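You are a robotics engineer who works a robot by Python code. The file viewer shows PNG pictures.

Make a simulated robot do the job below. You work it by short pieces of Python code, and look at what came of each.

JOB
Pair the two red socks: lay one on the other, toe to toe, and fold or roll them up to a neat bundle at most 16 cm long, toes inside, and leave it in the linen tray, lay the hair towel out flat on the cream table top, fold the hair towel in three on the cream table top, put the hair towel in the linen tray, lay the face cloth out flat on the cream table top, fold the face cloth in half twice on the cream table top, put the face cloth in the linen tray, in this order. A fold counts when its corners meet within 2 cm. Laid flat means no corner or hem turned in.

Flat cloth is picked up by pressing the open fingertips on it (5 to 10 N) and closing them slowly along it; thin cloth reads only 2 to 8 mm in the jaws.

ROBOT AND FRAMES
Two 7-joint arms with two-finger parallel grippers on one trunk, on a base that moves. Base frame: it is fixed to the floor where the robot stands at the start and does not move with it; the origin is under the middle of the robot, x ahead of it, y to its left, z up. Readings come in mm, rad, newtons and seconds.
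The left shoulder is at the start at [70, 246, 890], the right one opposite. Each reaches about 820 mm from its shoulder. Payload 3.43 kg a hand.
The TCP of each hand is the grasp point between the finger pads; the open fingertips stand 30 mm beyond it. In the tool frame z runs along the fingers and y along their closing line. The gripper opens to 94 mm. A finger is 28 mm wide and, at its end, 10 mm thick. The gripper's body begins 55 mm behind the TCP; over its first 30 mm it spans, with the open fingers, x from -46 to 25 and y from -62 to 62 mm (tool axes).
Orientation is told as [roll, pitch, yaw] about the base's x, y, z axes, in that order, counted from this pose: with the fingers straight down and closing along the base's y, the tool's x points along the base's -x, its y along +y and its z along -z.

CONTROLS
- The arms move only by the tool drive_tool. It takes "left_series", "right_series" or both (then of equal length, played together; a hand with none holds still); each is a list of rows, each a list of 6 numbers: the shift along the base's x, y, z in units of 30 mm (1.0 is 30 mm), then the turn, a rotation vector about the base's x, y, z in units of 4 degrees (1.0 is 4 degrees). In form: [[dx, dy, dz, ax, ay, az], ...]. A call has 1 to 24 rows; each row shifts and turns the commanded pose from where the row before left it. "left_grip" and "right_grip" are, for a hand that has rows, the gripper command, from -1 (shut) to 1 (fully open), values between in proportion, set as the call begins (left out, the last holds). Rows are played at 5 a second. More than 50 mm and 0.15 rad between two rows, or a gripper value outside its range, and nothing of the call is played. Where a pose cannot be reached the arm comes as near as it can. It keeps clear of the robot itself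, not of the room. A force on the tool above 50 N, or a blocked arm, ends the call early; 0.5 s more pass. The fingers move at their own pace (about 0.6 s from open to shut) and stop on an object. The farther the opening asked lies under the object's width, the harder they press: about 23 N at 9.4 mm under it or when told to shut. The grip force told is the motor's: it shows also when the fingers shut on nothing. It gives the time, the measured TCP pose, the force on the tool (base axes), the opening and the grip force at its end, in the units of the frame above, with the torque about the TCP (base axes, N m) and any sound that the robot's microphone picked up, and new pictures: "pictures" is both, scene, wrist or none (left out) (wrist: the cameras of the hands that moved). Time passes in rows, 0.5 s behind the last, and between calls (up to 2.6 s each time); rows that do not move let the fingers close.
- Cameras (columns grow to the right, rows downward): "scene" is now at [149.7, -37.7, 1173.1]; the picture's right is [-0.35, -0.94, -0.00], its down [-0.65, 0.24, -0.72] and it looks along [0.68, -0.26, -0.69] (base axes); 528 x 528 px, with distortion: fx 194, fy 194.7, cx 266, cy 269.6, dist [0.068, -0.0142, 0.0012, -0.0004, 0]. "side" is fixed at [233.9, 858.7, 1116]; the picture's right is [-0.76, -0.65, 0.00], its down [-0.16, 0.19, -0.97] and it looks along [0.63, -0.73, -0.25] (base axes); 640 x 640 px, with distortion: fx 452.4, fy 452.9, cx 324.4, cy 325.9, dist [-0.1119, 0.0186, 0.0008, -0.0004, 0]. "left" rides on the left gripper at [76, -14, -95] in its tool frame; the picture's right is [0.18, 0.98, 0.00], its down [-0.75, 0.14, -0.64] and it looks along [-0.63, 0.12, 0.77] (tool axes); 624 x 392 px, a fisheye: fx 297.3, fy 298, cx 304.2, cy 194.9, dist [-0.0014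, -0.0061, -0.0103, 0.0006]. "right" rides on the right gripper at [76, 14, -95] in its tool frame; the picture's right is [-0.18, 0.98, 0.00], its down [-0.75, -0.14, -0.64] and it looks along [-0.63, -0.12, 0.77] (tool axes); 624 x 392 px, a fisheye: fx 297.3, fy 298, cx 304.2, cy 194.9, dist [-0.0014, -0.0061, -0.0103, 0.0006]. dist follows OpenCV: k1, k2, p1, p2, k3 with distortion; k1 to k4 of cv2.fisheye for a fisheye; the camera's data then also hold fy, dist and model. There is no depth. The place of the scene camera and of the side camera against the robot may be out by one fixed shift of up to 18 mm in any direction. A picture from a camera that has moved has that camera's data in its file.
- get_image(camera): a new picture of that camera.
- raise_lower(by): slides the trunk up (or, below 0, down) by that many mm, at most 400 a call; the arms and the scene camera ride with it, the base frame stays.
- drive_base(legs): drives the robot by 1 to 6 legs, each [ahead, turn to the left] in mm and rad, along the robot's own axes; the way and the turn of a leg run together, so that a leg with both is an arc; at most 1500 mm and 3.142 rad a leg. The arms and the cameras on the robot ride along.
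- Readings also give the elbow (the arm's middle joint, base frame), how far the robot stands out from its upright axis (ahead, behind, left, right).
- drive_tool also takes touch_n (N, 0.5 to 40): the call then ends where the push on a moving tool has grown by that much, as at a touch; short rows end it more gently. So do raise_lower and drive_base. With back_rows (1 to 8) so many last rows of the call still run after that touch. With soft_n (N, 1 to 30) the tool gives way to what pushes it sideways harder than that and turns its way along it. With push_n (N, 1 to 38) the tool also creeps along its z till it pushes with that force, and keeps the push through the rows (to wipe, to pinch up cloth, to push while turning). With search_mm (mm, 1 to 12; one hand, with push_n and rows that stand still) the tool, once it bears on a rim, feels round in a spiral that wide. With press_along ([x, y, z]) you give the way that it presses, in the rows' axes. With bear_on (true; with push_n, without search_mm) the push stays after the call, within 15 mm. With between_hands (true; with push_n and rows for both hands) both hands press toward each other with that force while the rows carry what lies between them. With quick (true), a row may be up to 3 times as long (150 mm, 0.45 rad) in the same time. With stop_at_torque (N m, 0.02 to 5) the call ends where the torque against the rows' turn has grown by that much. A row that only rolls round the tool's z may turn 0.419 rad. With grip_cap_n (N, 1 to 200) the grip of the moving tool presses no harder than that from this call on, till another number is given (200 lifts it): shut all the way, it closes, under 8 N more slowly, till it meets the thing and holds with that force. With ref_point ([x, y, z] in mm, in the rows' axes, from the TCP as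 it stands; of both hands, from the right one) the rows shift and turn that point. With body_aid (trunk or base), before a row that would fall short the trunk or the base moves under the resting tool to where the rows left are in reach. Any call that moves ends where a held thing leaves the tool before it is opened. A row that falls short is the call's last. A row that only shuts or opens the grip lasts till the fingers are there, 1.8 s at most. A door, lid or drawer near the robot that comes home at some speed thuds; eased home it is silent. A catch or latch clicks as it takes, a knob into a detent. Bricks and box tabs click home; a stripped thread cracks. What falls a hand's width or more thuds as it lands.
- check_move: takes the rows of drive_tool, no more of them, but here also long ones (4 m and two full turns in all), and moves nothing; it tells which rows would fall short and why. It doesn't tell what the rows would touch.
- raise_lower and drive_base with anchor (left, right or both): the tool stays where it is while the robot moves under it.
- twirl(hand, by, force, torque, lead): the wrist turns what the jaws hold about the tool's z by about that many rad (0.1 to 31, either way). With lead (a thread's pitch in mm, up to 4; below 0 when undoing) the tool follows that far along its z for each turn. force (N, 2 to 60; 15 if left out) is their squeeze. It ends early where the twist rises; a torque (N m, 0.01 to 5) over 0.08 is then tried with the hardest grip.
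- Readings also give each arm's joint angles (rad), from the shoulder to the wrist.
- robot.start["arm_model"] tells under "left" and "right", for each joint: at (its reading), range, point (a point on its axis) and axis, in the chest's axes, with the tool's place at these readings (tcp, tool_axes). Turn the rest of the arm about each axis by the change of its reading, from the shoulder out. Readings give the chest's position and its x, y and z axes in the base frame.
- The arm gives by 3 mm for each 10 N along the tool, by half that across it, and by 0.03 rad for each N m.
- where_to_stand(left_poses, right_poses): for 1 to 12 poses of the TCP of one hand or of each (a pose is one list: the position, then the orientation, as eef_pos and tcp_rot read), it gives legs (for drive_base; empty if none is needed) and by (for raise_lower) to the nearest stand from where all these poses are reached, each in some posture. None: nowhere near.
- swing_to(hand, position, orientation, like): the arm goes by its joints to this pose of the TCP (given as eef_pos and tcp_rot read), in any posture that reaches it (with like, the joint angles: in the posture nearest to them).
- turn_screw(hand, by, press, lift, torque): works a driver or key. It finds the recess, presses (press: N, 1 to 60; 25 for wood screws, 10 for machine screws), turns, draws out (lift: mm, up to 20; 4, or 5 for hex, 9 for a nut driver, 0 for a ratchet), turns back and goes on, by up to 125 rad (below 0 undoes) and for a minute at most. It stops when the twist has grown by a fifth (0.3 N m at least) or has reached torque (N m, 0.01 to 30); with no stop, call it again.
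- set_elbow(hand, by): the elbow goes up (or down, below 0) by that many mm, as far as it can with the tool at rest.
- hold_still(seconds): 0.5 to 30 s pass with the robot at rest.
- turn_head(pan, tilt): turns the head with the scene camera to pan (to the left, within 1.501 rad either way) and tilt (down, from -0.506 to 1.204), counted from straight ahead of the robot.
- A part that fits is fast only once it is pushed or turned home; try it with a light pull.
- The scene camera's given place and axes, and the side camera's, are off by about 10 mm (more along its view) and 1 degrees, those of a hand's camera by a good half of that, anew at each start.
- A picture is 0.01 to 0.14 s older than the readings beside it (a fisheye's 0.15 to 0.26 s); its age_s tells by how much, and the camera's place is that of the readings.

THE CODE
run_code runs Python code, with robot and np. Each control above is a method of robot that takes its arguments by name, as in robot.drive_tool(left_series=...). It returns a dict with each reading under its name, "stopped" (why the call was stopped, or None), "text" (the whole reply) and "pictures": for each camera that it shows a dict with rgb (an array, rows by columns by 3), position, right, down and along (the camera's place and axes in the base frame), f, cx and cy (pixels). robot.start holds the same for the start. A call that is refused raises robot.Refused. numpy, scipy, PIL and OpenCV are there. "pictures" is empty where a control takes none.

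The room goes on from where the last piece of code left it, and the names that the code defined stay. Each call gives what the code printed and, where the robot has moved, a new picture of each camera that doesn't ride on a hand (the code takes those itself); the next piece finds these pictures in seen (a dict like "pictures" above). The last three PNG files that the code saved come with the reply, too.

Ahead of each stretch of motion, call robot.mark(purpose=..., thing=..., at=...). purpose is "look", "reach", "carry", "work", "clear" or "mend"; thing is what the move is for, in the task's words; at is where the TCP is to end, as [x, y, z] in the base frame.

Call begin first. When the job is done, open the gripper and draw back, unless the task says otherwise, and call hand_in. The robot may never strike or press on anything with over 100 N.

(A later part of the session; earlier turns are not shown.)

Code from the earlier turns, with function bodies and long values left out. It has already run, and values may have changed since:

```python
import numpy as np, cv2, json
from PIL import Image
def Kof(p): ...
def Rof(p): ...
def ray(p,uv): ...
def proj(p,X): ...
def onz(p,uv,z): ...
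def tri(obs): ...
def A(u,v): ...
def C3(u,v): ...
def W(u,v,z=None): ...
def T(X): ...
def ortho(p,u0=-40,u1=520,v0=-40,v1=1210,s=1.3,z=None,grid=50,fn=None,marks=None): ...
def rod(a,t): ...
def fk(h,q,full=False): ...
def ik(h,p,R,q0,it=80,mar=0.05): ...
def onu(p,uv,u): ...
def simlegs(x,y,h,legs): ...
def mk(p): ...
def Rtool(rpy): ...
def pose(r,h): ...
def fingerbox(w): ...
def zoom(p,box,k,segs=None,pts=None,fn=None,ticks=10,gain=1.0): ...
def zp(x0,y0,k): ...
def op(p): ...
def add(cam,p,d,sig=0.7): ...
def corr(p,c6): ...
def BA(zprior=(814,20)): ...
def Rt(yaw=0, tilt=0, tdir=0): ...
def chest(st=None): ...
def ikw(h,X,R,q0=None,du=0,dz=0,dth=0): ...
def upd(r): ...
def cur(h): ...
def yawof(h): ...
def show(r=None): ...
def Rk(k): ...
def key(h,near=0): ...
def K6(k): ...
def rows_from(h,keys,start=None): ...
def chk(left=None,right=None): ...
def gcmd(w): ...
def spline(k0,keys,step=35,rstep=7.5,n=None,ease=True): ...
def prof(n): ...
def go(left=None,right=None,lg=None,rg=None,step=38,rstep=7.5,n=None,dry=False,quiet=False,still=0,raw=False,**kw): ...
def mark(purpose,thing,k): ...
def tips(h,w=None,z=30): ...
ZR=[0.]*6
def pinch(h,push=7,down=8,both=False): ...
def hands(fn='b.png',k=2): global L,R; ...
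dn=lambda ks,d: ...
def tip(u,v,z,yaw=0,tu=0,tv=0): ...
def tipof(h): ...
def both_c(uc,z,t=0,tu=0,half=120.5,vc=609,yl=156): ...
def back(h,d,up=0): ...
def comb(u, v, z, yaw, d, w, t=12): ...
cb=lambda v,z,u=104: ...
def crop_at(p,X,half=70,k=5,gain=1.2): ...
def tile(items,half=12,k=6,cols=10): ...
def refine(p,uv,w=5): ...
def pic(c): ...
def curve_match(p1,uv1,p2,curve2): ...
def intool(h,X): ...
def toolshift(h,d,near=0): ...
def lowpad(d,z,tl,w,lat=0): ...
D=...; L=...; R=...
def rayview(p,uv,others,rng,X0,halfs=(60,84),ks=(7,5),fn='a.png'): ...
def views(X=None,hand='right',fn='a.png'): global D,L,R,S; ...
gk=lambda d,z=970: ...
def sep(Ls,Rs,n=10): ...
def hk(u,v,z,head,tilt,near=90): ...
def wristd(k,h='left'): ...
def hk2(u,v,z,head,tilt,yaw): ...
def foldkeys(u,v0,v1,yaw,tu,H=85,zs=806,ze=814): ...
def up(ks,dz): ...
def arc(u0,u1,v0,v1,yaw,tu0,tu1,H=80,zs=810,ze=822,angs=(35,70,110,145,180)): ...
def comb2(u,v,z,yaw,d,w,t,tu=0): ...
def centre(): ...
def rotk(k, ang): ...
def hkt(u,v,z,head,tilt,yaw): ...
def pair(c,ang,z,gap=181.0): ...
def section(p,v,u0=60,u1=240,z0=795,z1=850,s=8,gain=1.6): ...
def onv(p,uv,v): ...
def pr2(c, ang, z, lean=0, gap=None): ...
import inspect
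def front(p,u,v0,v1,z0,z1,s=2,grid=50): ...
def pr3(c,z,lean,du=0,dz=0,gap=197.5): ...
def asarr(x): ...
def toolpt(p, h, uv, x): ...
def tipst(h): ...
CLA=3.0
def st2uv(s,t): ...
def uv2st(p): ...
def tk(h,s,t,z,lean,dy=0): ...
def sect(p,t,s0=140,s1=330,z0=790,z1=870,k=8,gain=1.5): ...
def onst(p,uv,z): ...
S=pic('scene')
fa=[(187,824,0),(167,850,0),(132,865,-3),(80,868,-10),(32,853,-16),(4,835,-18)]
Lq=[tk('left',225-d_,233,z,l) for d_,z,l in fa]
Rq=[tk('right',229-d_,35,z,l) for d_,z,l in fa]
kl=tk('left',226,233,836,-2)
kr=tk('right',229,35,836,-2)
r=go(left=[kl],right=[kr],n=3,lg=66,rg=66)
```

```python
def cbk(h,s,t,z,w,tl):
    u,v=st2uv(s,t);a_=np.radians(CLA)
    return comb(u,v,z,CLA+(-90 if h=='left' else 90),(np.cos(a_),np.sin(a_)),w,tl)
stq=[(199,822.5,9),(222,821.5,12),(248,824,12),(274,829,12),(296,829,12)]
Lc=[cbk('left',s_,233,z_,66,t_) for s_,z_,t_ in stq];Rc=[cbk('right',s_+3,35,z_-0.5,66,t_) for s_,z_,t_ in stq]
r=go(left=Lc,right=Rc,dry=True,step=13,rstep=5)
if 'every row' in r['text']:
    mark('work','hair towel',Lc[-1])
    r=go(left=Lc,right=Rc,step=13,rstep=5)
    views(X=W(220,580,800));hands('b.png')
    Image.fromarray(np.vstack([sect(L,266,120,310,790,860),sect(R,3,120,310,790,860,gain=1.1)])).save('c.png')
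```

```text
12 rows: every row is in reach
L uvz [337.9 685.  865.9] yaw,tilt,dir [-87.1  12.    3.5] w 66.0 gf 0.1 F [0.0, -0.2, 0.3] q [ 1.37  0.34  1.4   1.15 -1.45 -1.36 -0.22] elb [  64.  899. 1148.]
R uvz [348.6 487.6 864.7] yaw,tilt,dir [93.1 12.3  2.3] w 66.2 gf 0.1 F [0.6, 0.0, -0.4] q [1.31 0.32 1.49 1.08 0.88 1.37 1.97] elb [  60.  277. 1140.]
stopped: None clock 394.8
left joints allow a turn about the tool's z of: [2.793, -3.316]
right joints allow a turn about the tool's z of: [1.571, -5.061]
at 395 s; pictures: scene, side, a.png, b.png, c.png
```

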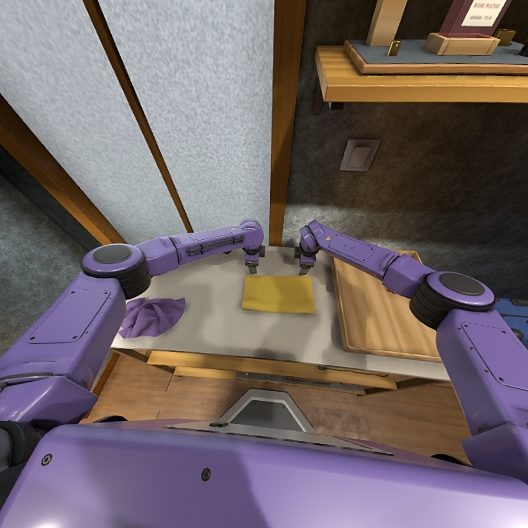

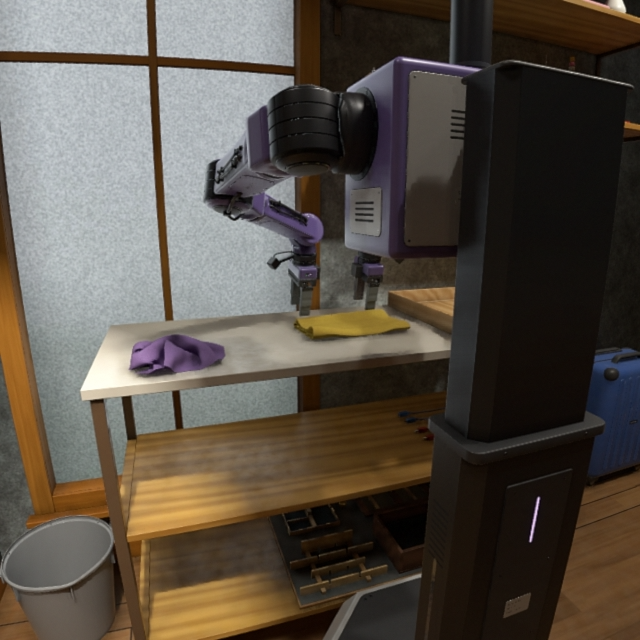

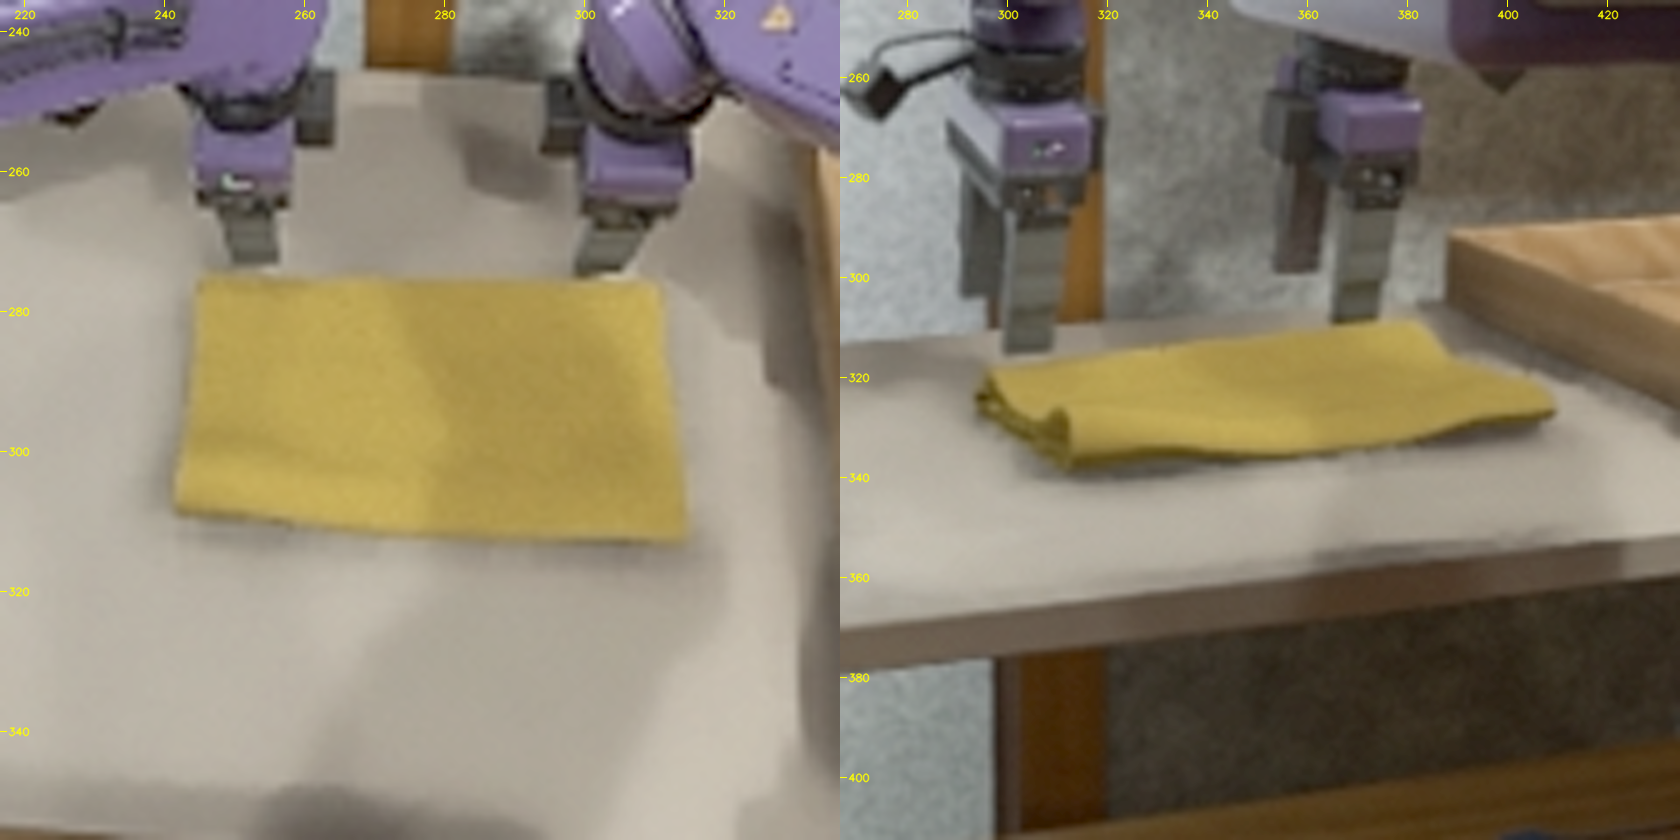

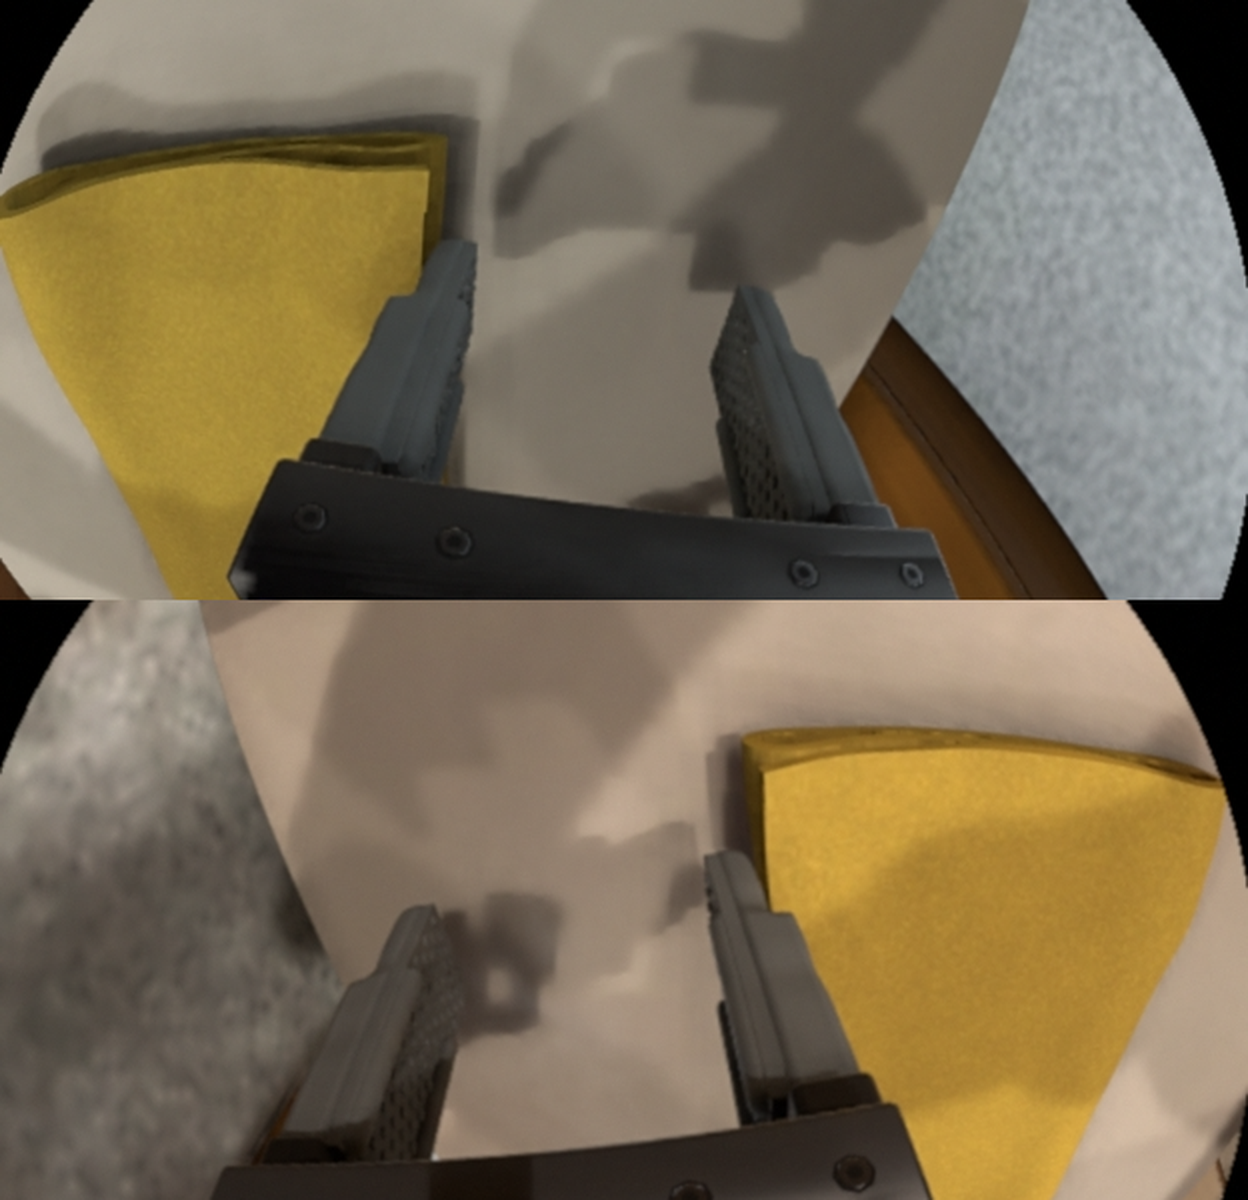

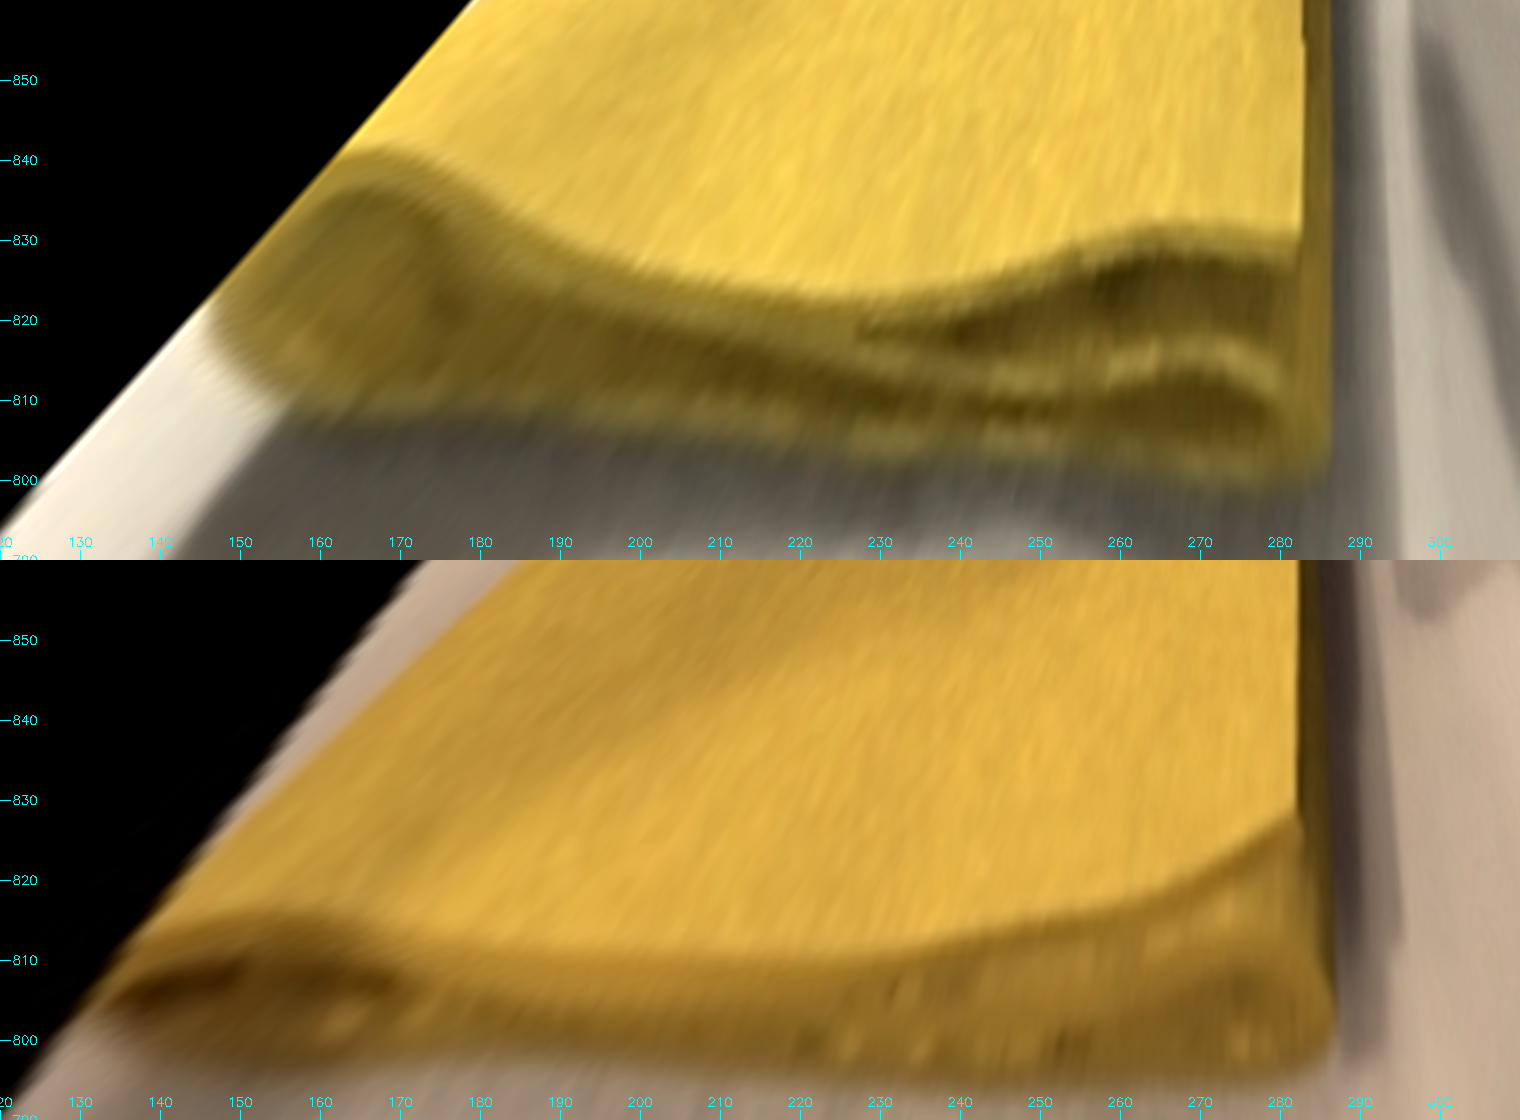

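```python
Lq=[tk('left',300,238,848,8),tk('left',240,246,846,2),tk('left',213,248,834,0),tk('left',211,248,822,0)]
Rq=[tk('right',300,30,848,8),tk('right',240,22,846,2),tk('right',215,20,834,0),tk('right',214,20,822,0)]
r=go(left=Lq,right=Rq,dry=True,step=20)
if 'every row' in r['text']:
    mark('work','hair towel',Lq[-1])
    r=go(left=Lq,right=Rq,step=20,lg=94,rg=94)
    r=upd(robot.drive_tool(left_series=[ZR]*6,right_series=[ZR]*6,push_n=8));show(r)
    views(X=W(220,580,800));hands('b.png')
    Image.fromarray(np.vstack([sect(L,266,120,310,790,860),sect(R,3,120,310,790,860,gain=1.1)])).save('c.png')
    print(tipst('left'),tipst('right'))
```

```text
8 rows: every row is in reach
L uvz [224.1 693.5 854.1] yaw,tilt,dir [-86.9   0.2 164.7] w 94.0 gf 0.1 F [0.8, 0.8, 0.0] q [ 1.37  0.53  1.35  1.54 -1.31 -1.48 -0.02] elb [  47.  955. 1156.]
R uvz [239.6 466.6 852.4] yaw,tilt,dir [92.9  0.2 92.9] w 94.1 gf 0.1 F [0.0, -0.1, 0.3] q [1.3  0.55 1.46 1.49 0.9  1.55 2.05] elb [  38.  215. 1138.]
stopped: None clock 397.0
left joints allow a turn about the tool's z of: [2.967, -4.189]
right joints allow a turn about the tool's z of: [1.745, -5.061]
L uvz [223.5 693.8 841.7] yaw,tilt,dir [-86.8   0.1 -60.2] w 93.7 gf 0.1 F [0.6, -0.5, 5.2] q [ 1.36  0.52  1.33  1.52 -1.33 -1.45 -0.04] elb [  44.  952. 1149.]
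R uvz [238.2 466.3 844.1] yaw,tilt,dir [93.1  0.4 41.8] w 93.4 gf 0.1 F [-0.6, 0.4, 4.9] q [1.28 0.54 1.46 1.48 0.89 1.53 2.05] elb [  38.  215. 1132.]
stopped: None clock 398.4
left joints allow a turn about the tool's z of: [2.967, -4.189]
right joints allow a turn about the tool's z of: [1.745, -5.061]
[209.8 248.1 811.7] [212.7  20.3 814.1]
at 398 s; pictures: scene, side, a.png, b.png, c.png
```

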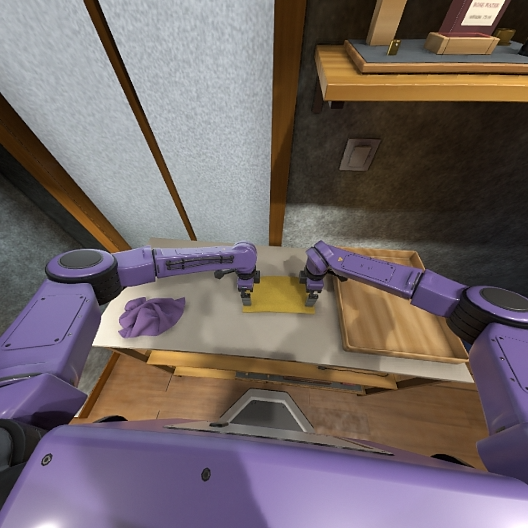

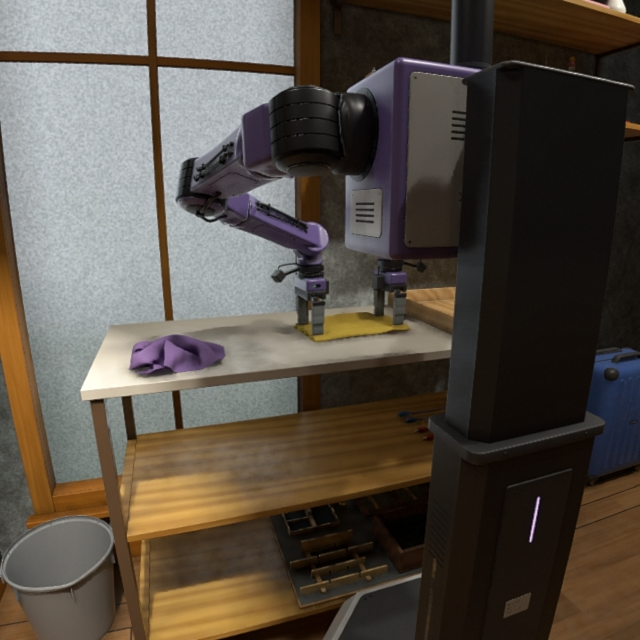

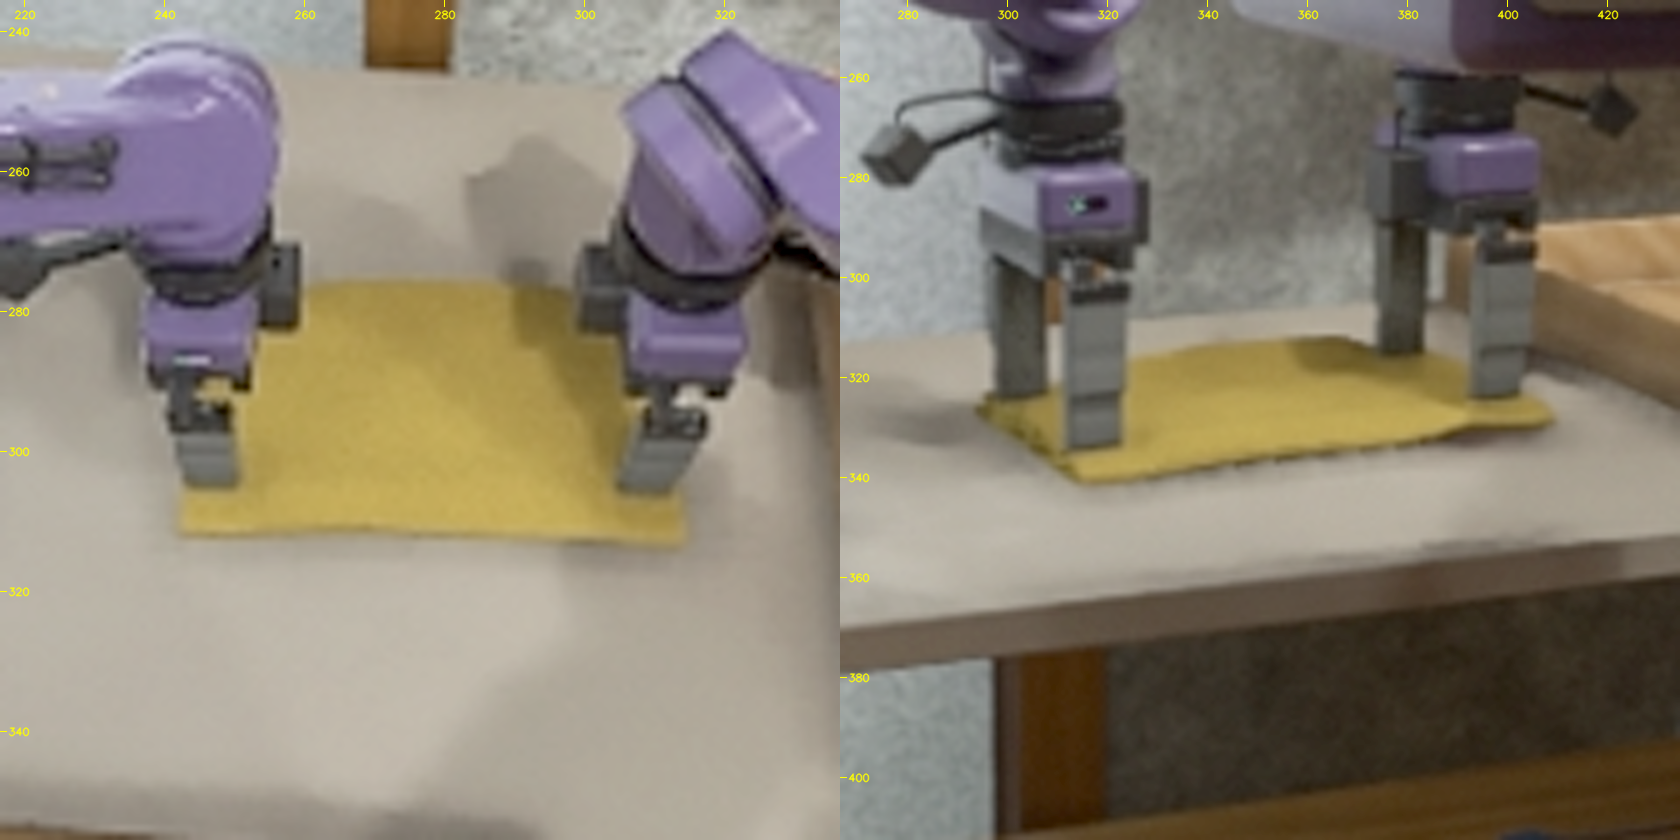

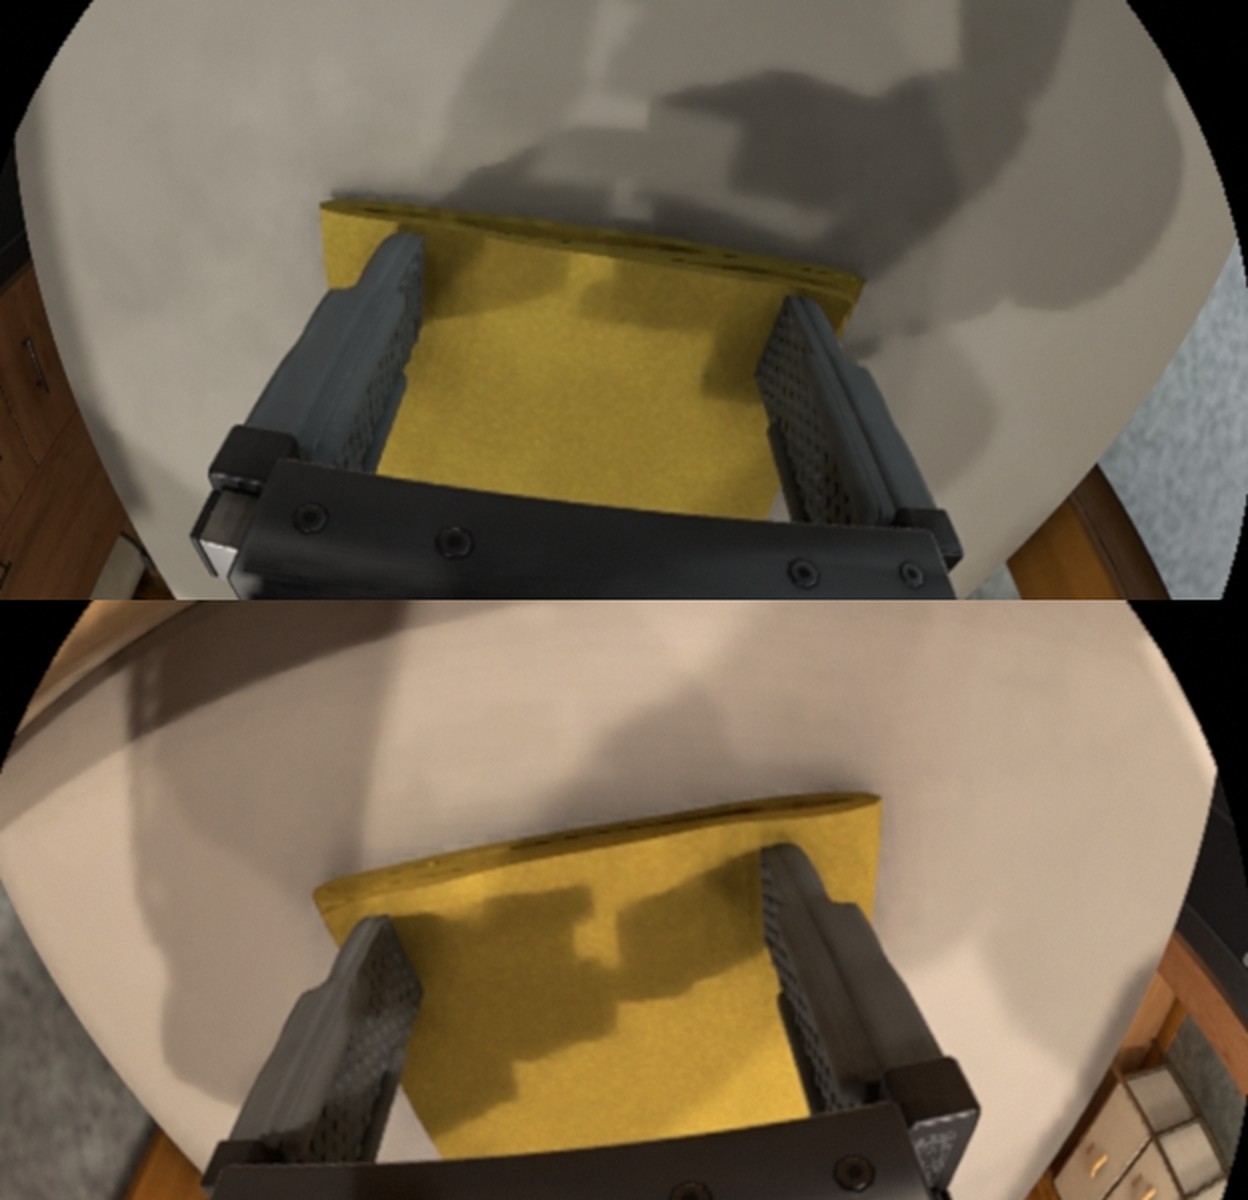

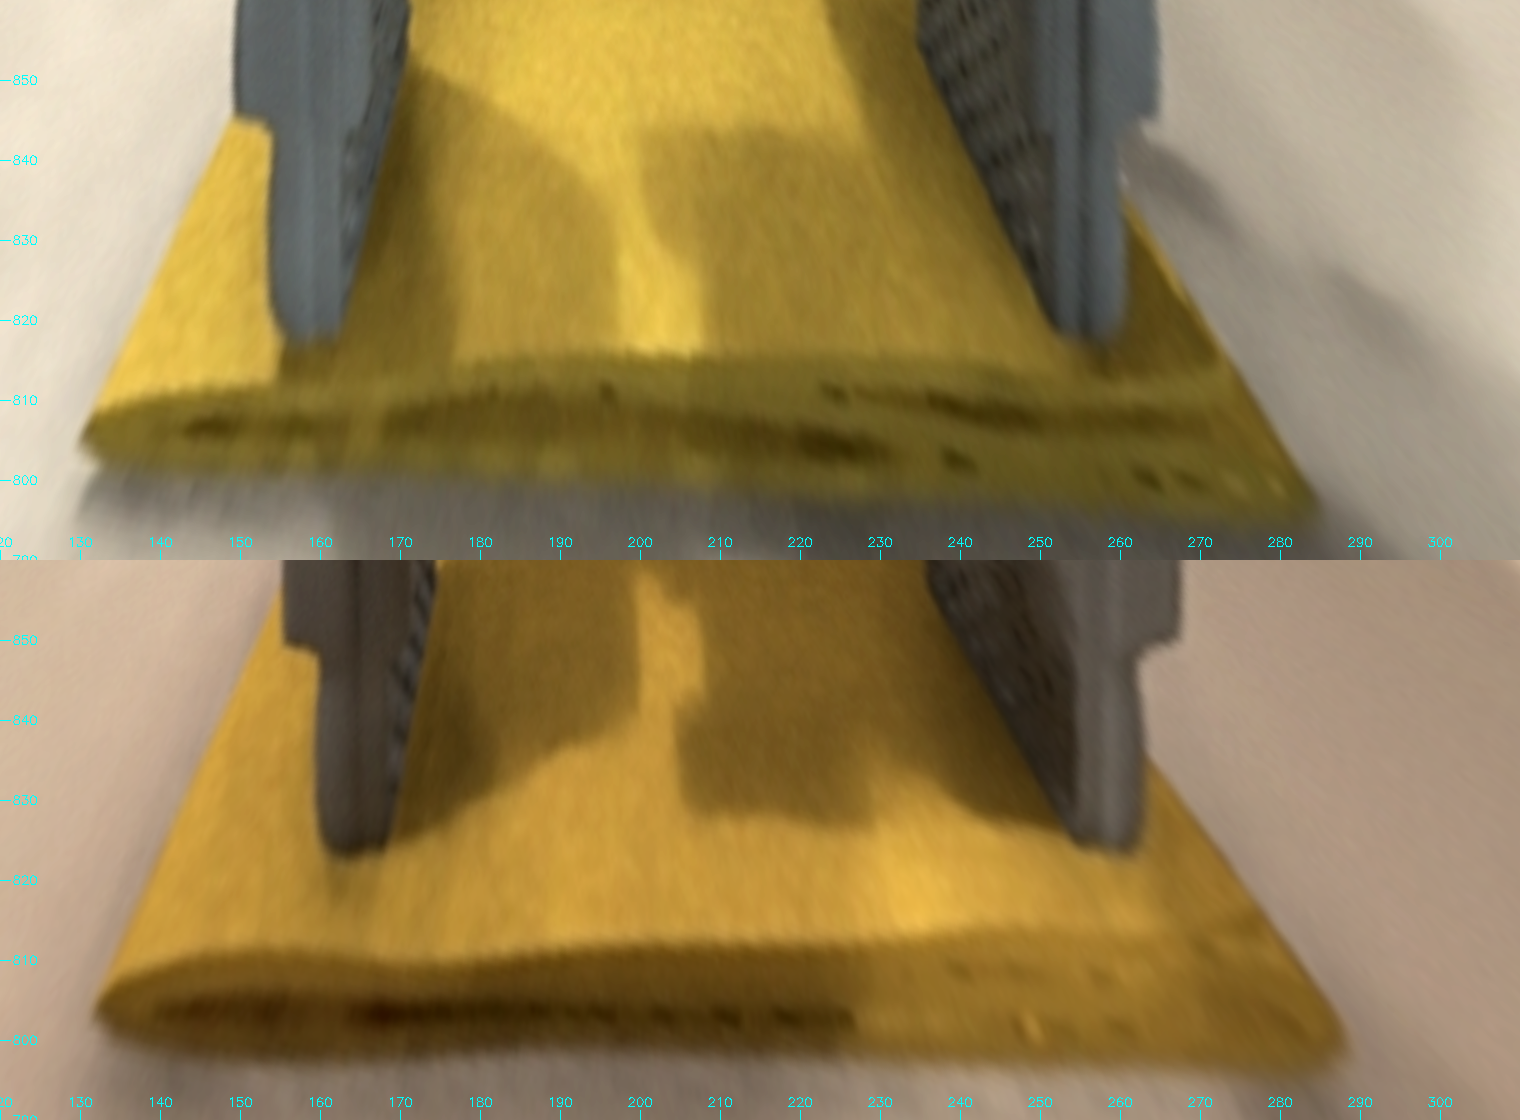

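```python
def ends(c,ang,z,gap,lean=0,yl=0,yr=180,tu=0):
    # two hands closing along the line between them; tips at c +- gap/2; lean = fingers pointing inward
    a_=np.radians(ang);f_=np.array([np.cos(a_),np.sin(a_)]);s_=np.array([-f_[1],f_[0]])
    pl_=np.array(c)+s_*gap/2;pr_=np.array(c)-s_*gap/2
    return tip(*pl_,z,ang+yl,*(-lean*s_+tu*f_)),tip(*pr_,z,ang+yr,*(lean*s_+tu*f_))
cS=st2uv(209,134);print(cS)
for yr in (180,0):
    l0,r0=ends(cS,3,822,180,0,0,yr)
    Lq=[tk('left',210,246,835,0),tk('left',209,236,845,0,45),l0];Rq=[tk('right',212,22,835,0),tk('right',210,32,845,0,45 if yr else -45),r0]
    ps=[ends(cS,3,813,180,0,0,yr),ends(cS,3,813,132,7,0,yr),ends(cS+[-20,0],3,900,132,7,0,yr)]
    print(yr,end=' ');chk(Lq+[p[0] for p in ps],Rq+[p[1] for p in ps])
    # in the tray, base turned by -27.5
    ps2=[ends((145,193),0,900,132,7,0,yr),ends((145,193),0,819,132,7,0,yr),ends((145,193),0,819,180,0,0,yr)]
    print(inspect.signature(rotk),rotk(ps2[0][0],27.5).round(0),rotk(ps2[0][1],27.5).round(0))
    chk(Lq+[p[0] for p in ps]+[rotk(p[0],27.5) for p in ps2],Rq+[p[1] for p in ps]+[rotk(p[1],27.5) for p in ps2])
```

```text
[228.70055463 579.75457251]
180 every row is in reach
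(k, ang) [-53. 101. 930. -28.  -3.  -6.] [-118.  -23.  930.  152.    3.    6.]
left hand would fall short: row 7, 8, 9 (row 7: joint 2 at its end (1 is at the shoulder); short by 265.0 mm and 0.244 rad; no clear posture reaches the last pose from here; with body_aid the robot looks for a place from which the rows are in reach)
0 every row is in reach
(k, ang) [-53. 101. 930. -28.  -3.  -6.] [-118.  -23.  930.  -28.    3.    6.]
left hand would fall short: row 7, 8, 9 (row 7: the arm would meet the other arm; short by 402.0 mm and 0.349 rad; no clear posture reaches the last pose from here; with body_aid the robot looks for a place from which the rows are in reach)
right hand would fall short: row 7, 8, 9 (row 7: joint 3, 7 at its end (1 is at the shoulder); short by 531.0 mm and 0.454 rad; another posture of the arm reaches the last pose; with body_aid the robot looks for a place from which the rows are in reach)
at 398 s; pictures: scene, side
```

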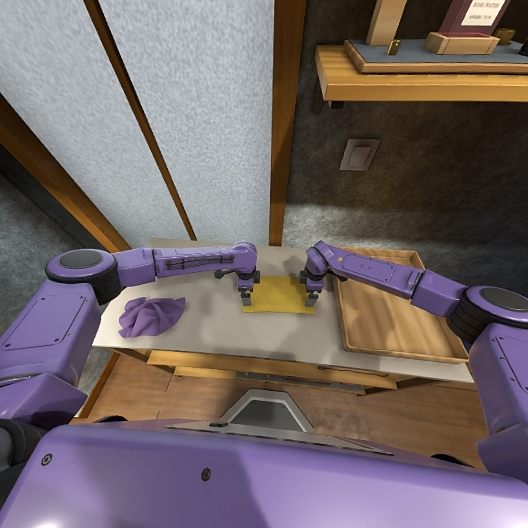

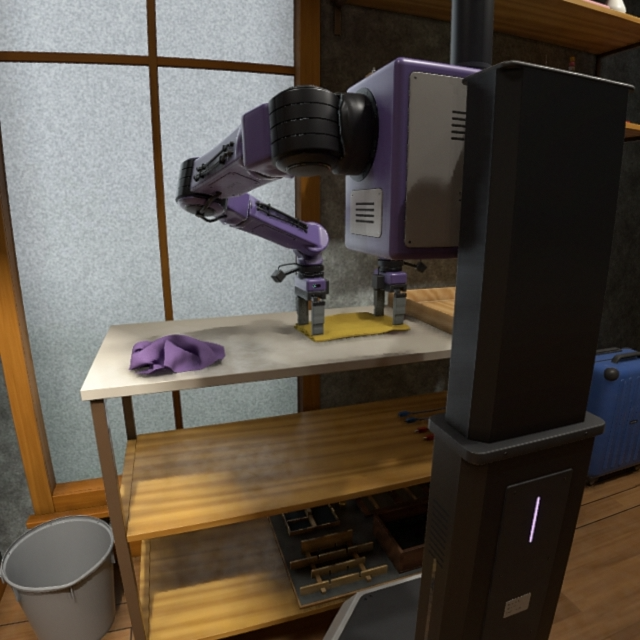

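```python
for yr in (180,0):
  for ba in (-27.5,-32):
    l0,r0=ends(cS,3,822,180,0,0,yr)
    Lq=[tk('left',210,246,835,0),tk('left',209,236,845,0,45),l0];Rq=[tk('right',212,22,835,0),tk('right',210,32,845,0,45 if yr else -45),r0]
    ps=[ends(cS,3,813,180,0,0,yr),ends(cS,3,813,132,7,0,yr),ends(cS+[0,-20],12,915,132,7,0,yr)]
    ps2=[ends((145,193),0,915,132,7,0,yr),ends((145,193),0,819,132,7,0,yr),ends((145,193),0,819,180,0,0,yr)]
    print(yr,ba,rotk(ps2[0][0],ba).round(0),rotk(ps2[0][1],ba).round(0))
    chk(Lq+[p[0] for p in ps]+[rotk(p[0],ba) for p in ps2],Rq+[p[1] for p in ps]+[rotk(p[1],ba) for p in ps2])
```

```text
180 -27.5 [246. 498. 945.  28.   3.  -6.] [311. 374. 945. 208.  -3.   6.]
every row is in reach
180 -32 [252. 540. 945.  32.   4.  -6.] [325. 421. 945. 212.  -4.   6.]
every row is in reach
0 -27.5 [246. 498. 945.  28.   3.  -6.] [311. 374. 945.  28.  -3.   6.]
every row is in reach
0 -32 [252. 540. 945.  32.   4.  -6.] [325. 421. 945.  32.  -4.   6.]
every row is in reach
at 398 s; pictures: scene, side
```

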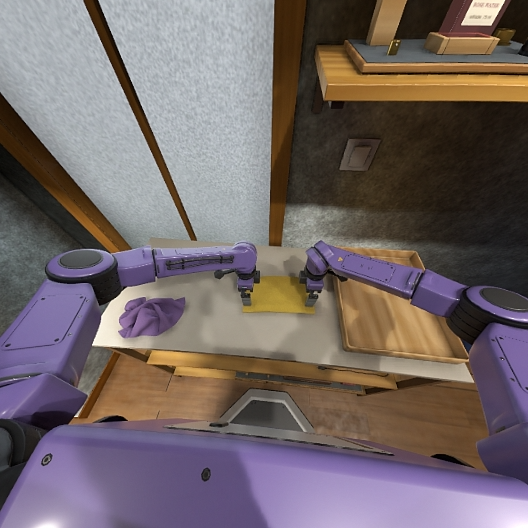

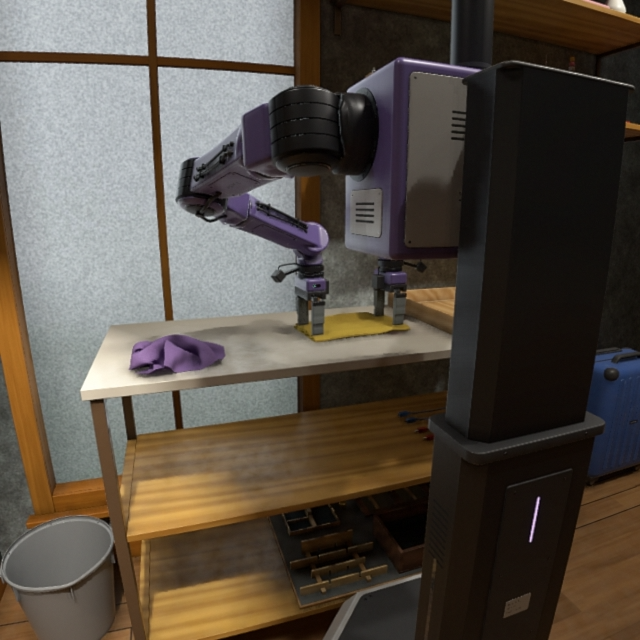

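```python
l0,r0=ends(cS,3,824,180,0,0,180)
mark('reach','hair towel',l0)
r=go(left=[tk('left',210,246,832,0,4)],right=[tk('right',212,22,832,0,4)],n=2,quiet=True)
r=go(left=[tk('left',209,236,840,0,45),l0],right=[tk('right',210,32,840,0,45),r0],lg=62,rg=62)
views(X=W(220,580,800));hands('b.png')
Image.fromarray(np.vstack([ortho(L,100,340,420,740,3.5,z=814),])).save('c.png')
print(tipst('left'),tipst('right'))
```

```text
L uvz [223.4 668.  854.4] yaw,tilt,dir [ 3.   0.6 19.7] w 61.8 gf 0.1 F [0.3, 0.0, -0.6] q [ 1.5   0.43  1.19  1.51 -1.24 -1.37  1.55] elb [  61.  928. 1181.]
R uvz [233.8 489.6 855.1] yaw,tilt,dir [-176.9    0.6   93.1] w 62.0 gf 0.0 F [-0.7, 0.7, 0.2] q [1.44 0.48 1.27 1.49 1.08 1.41 0.59] elb [  53.  232. 1170.]
stopped: None clock 402.7
left joints allow a turn about the tool's z of: [4.538, -2.443]
right joints allow a turn about the tool's z of: [3.316, -3.665]
[208.6 222.5 824.4] [209.4  44.  825.1]
at 403 s; pictures: scene, side, a.png, b.png, c.png
```

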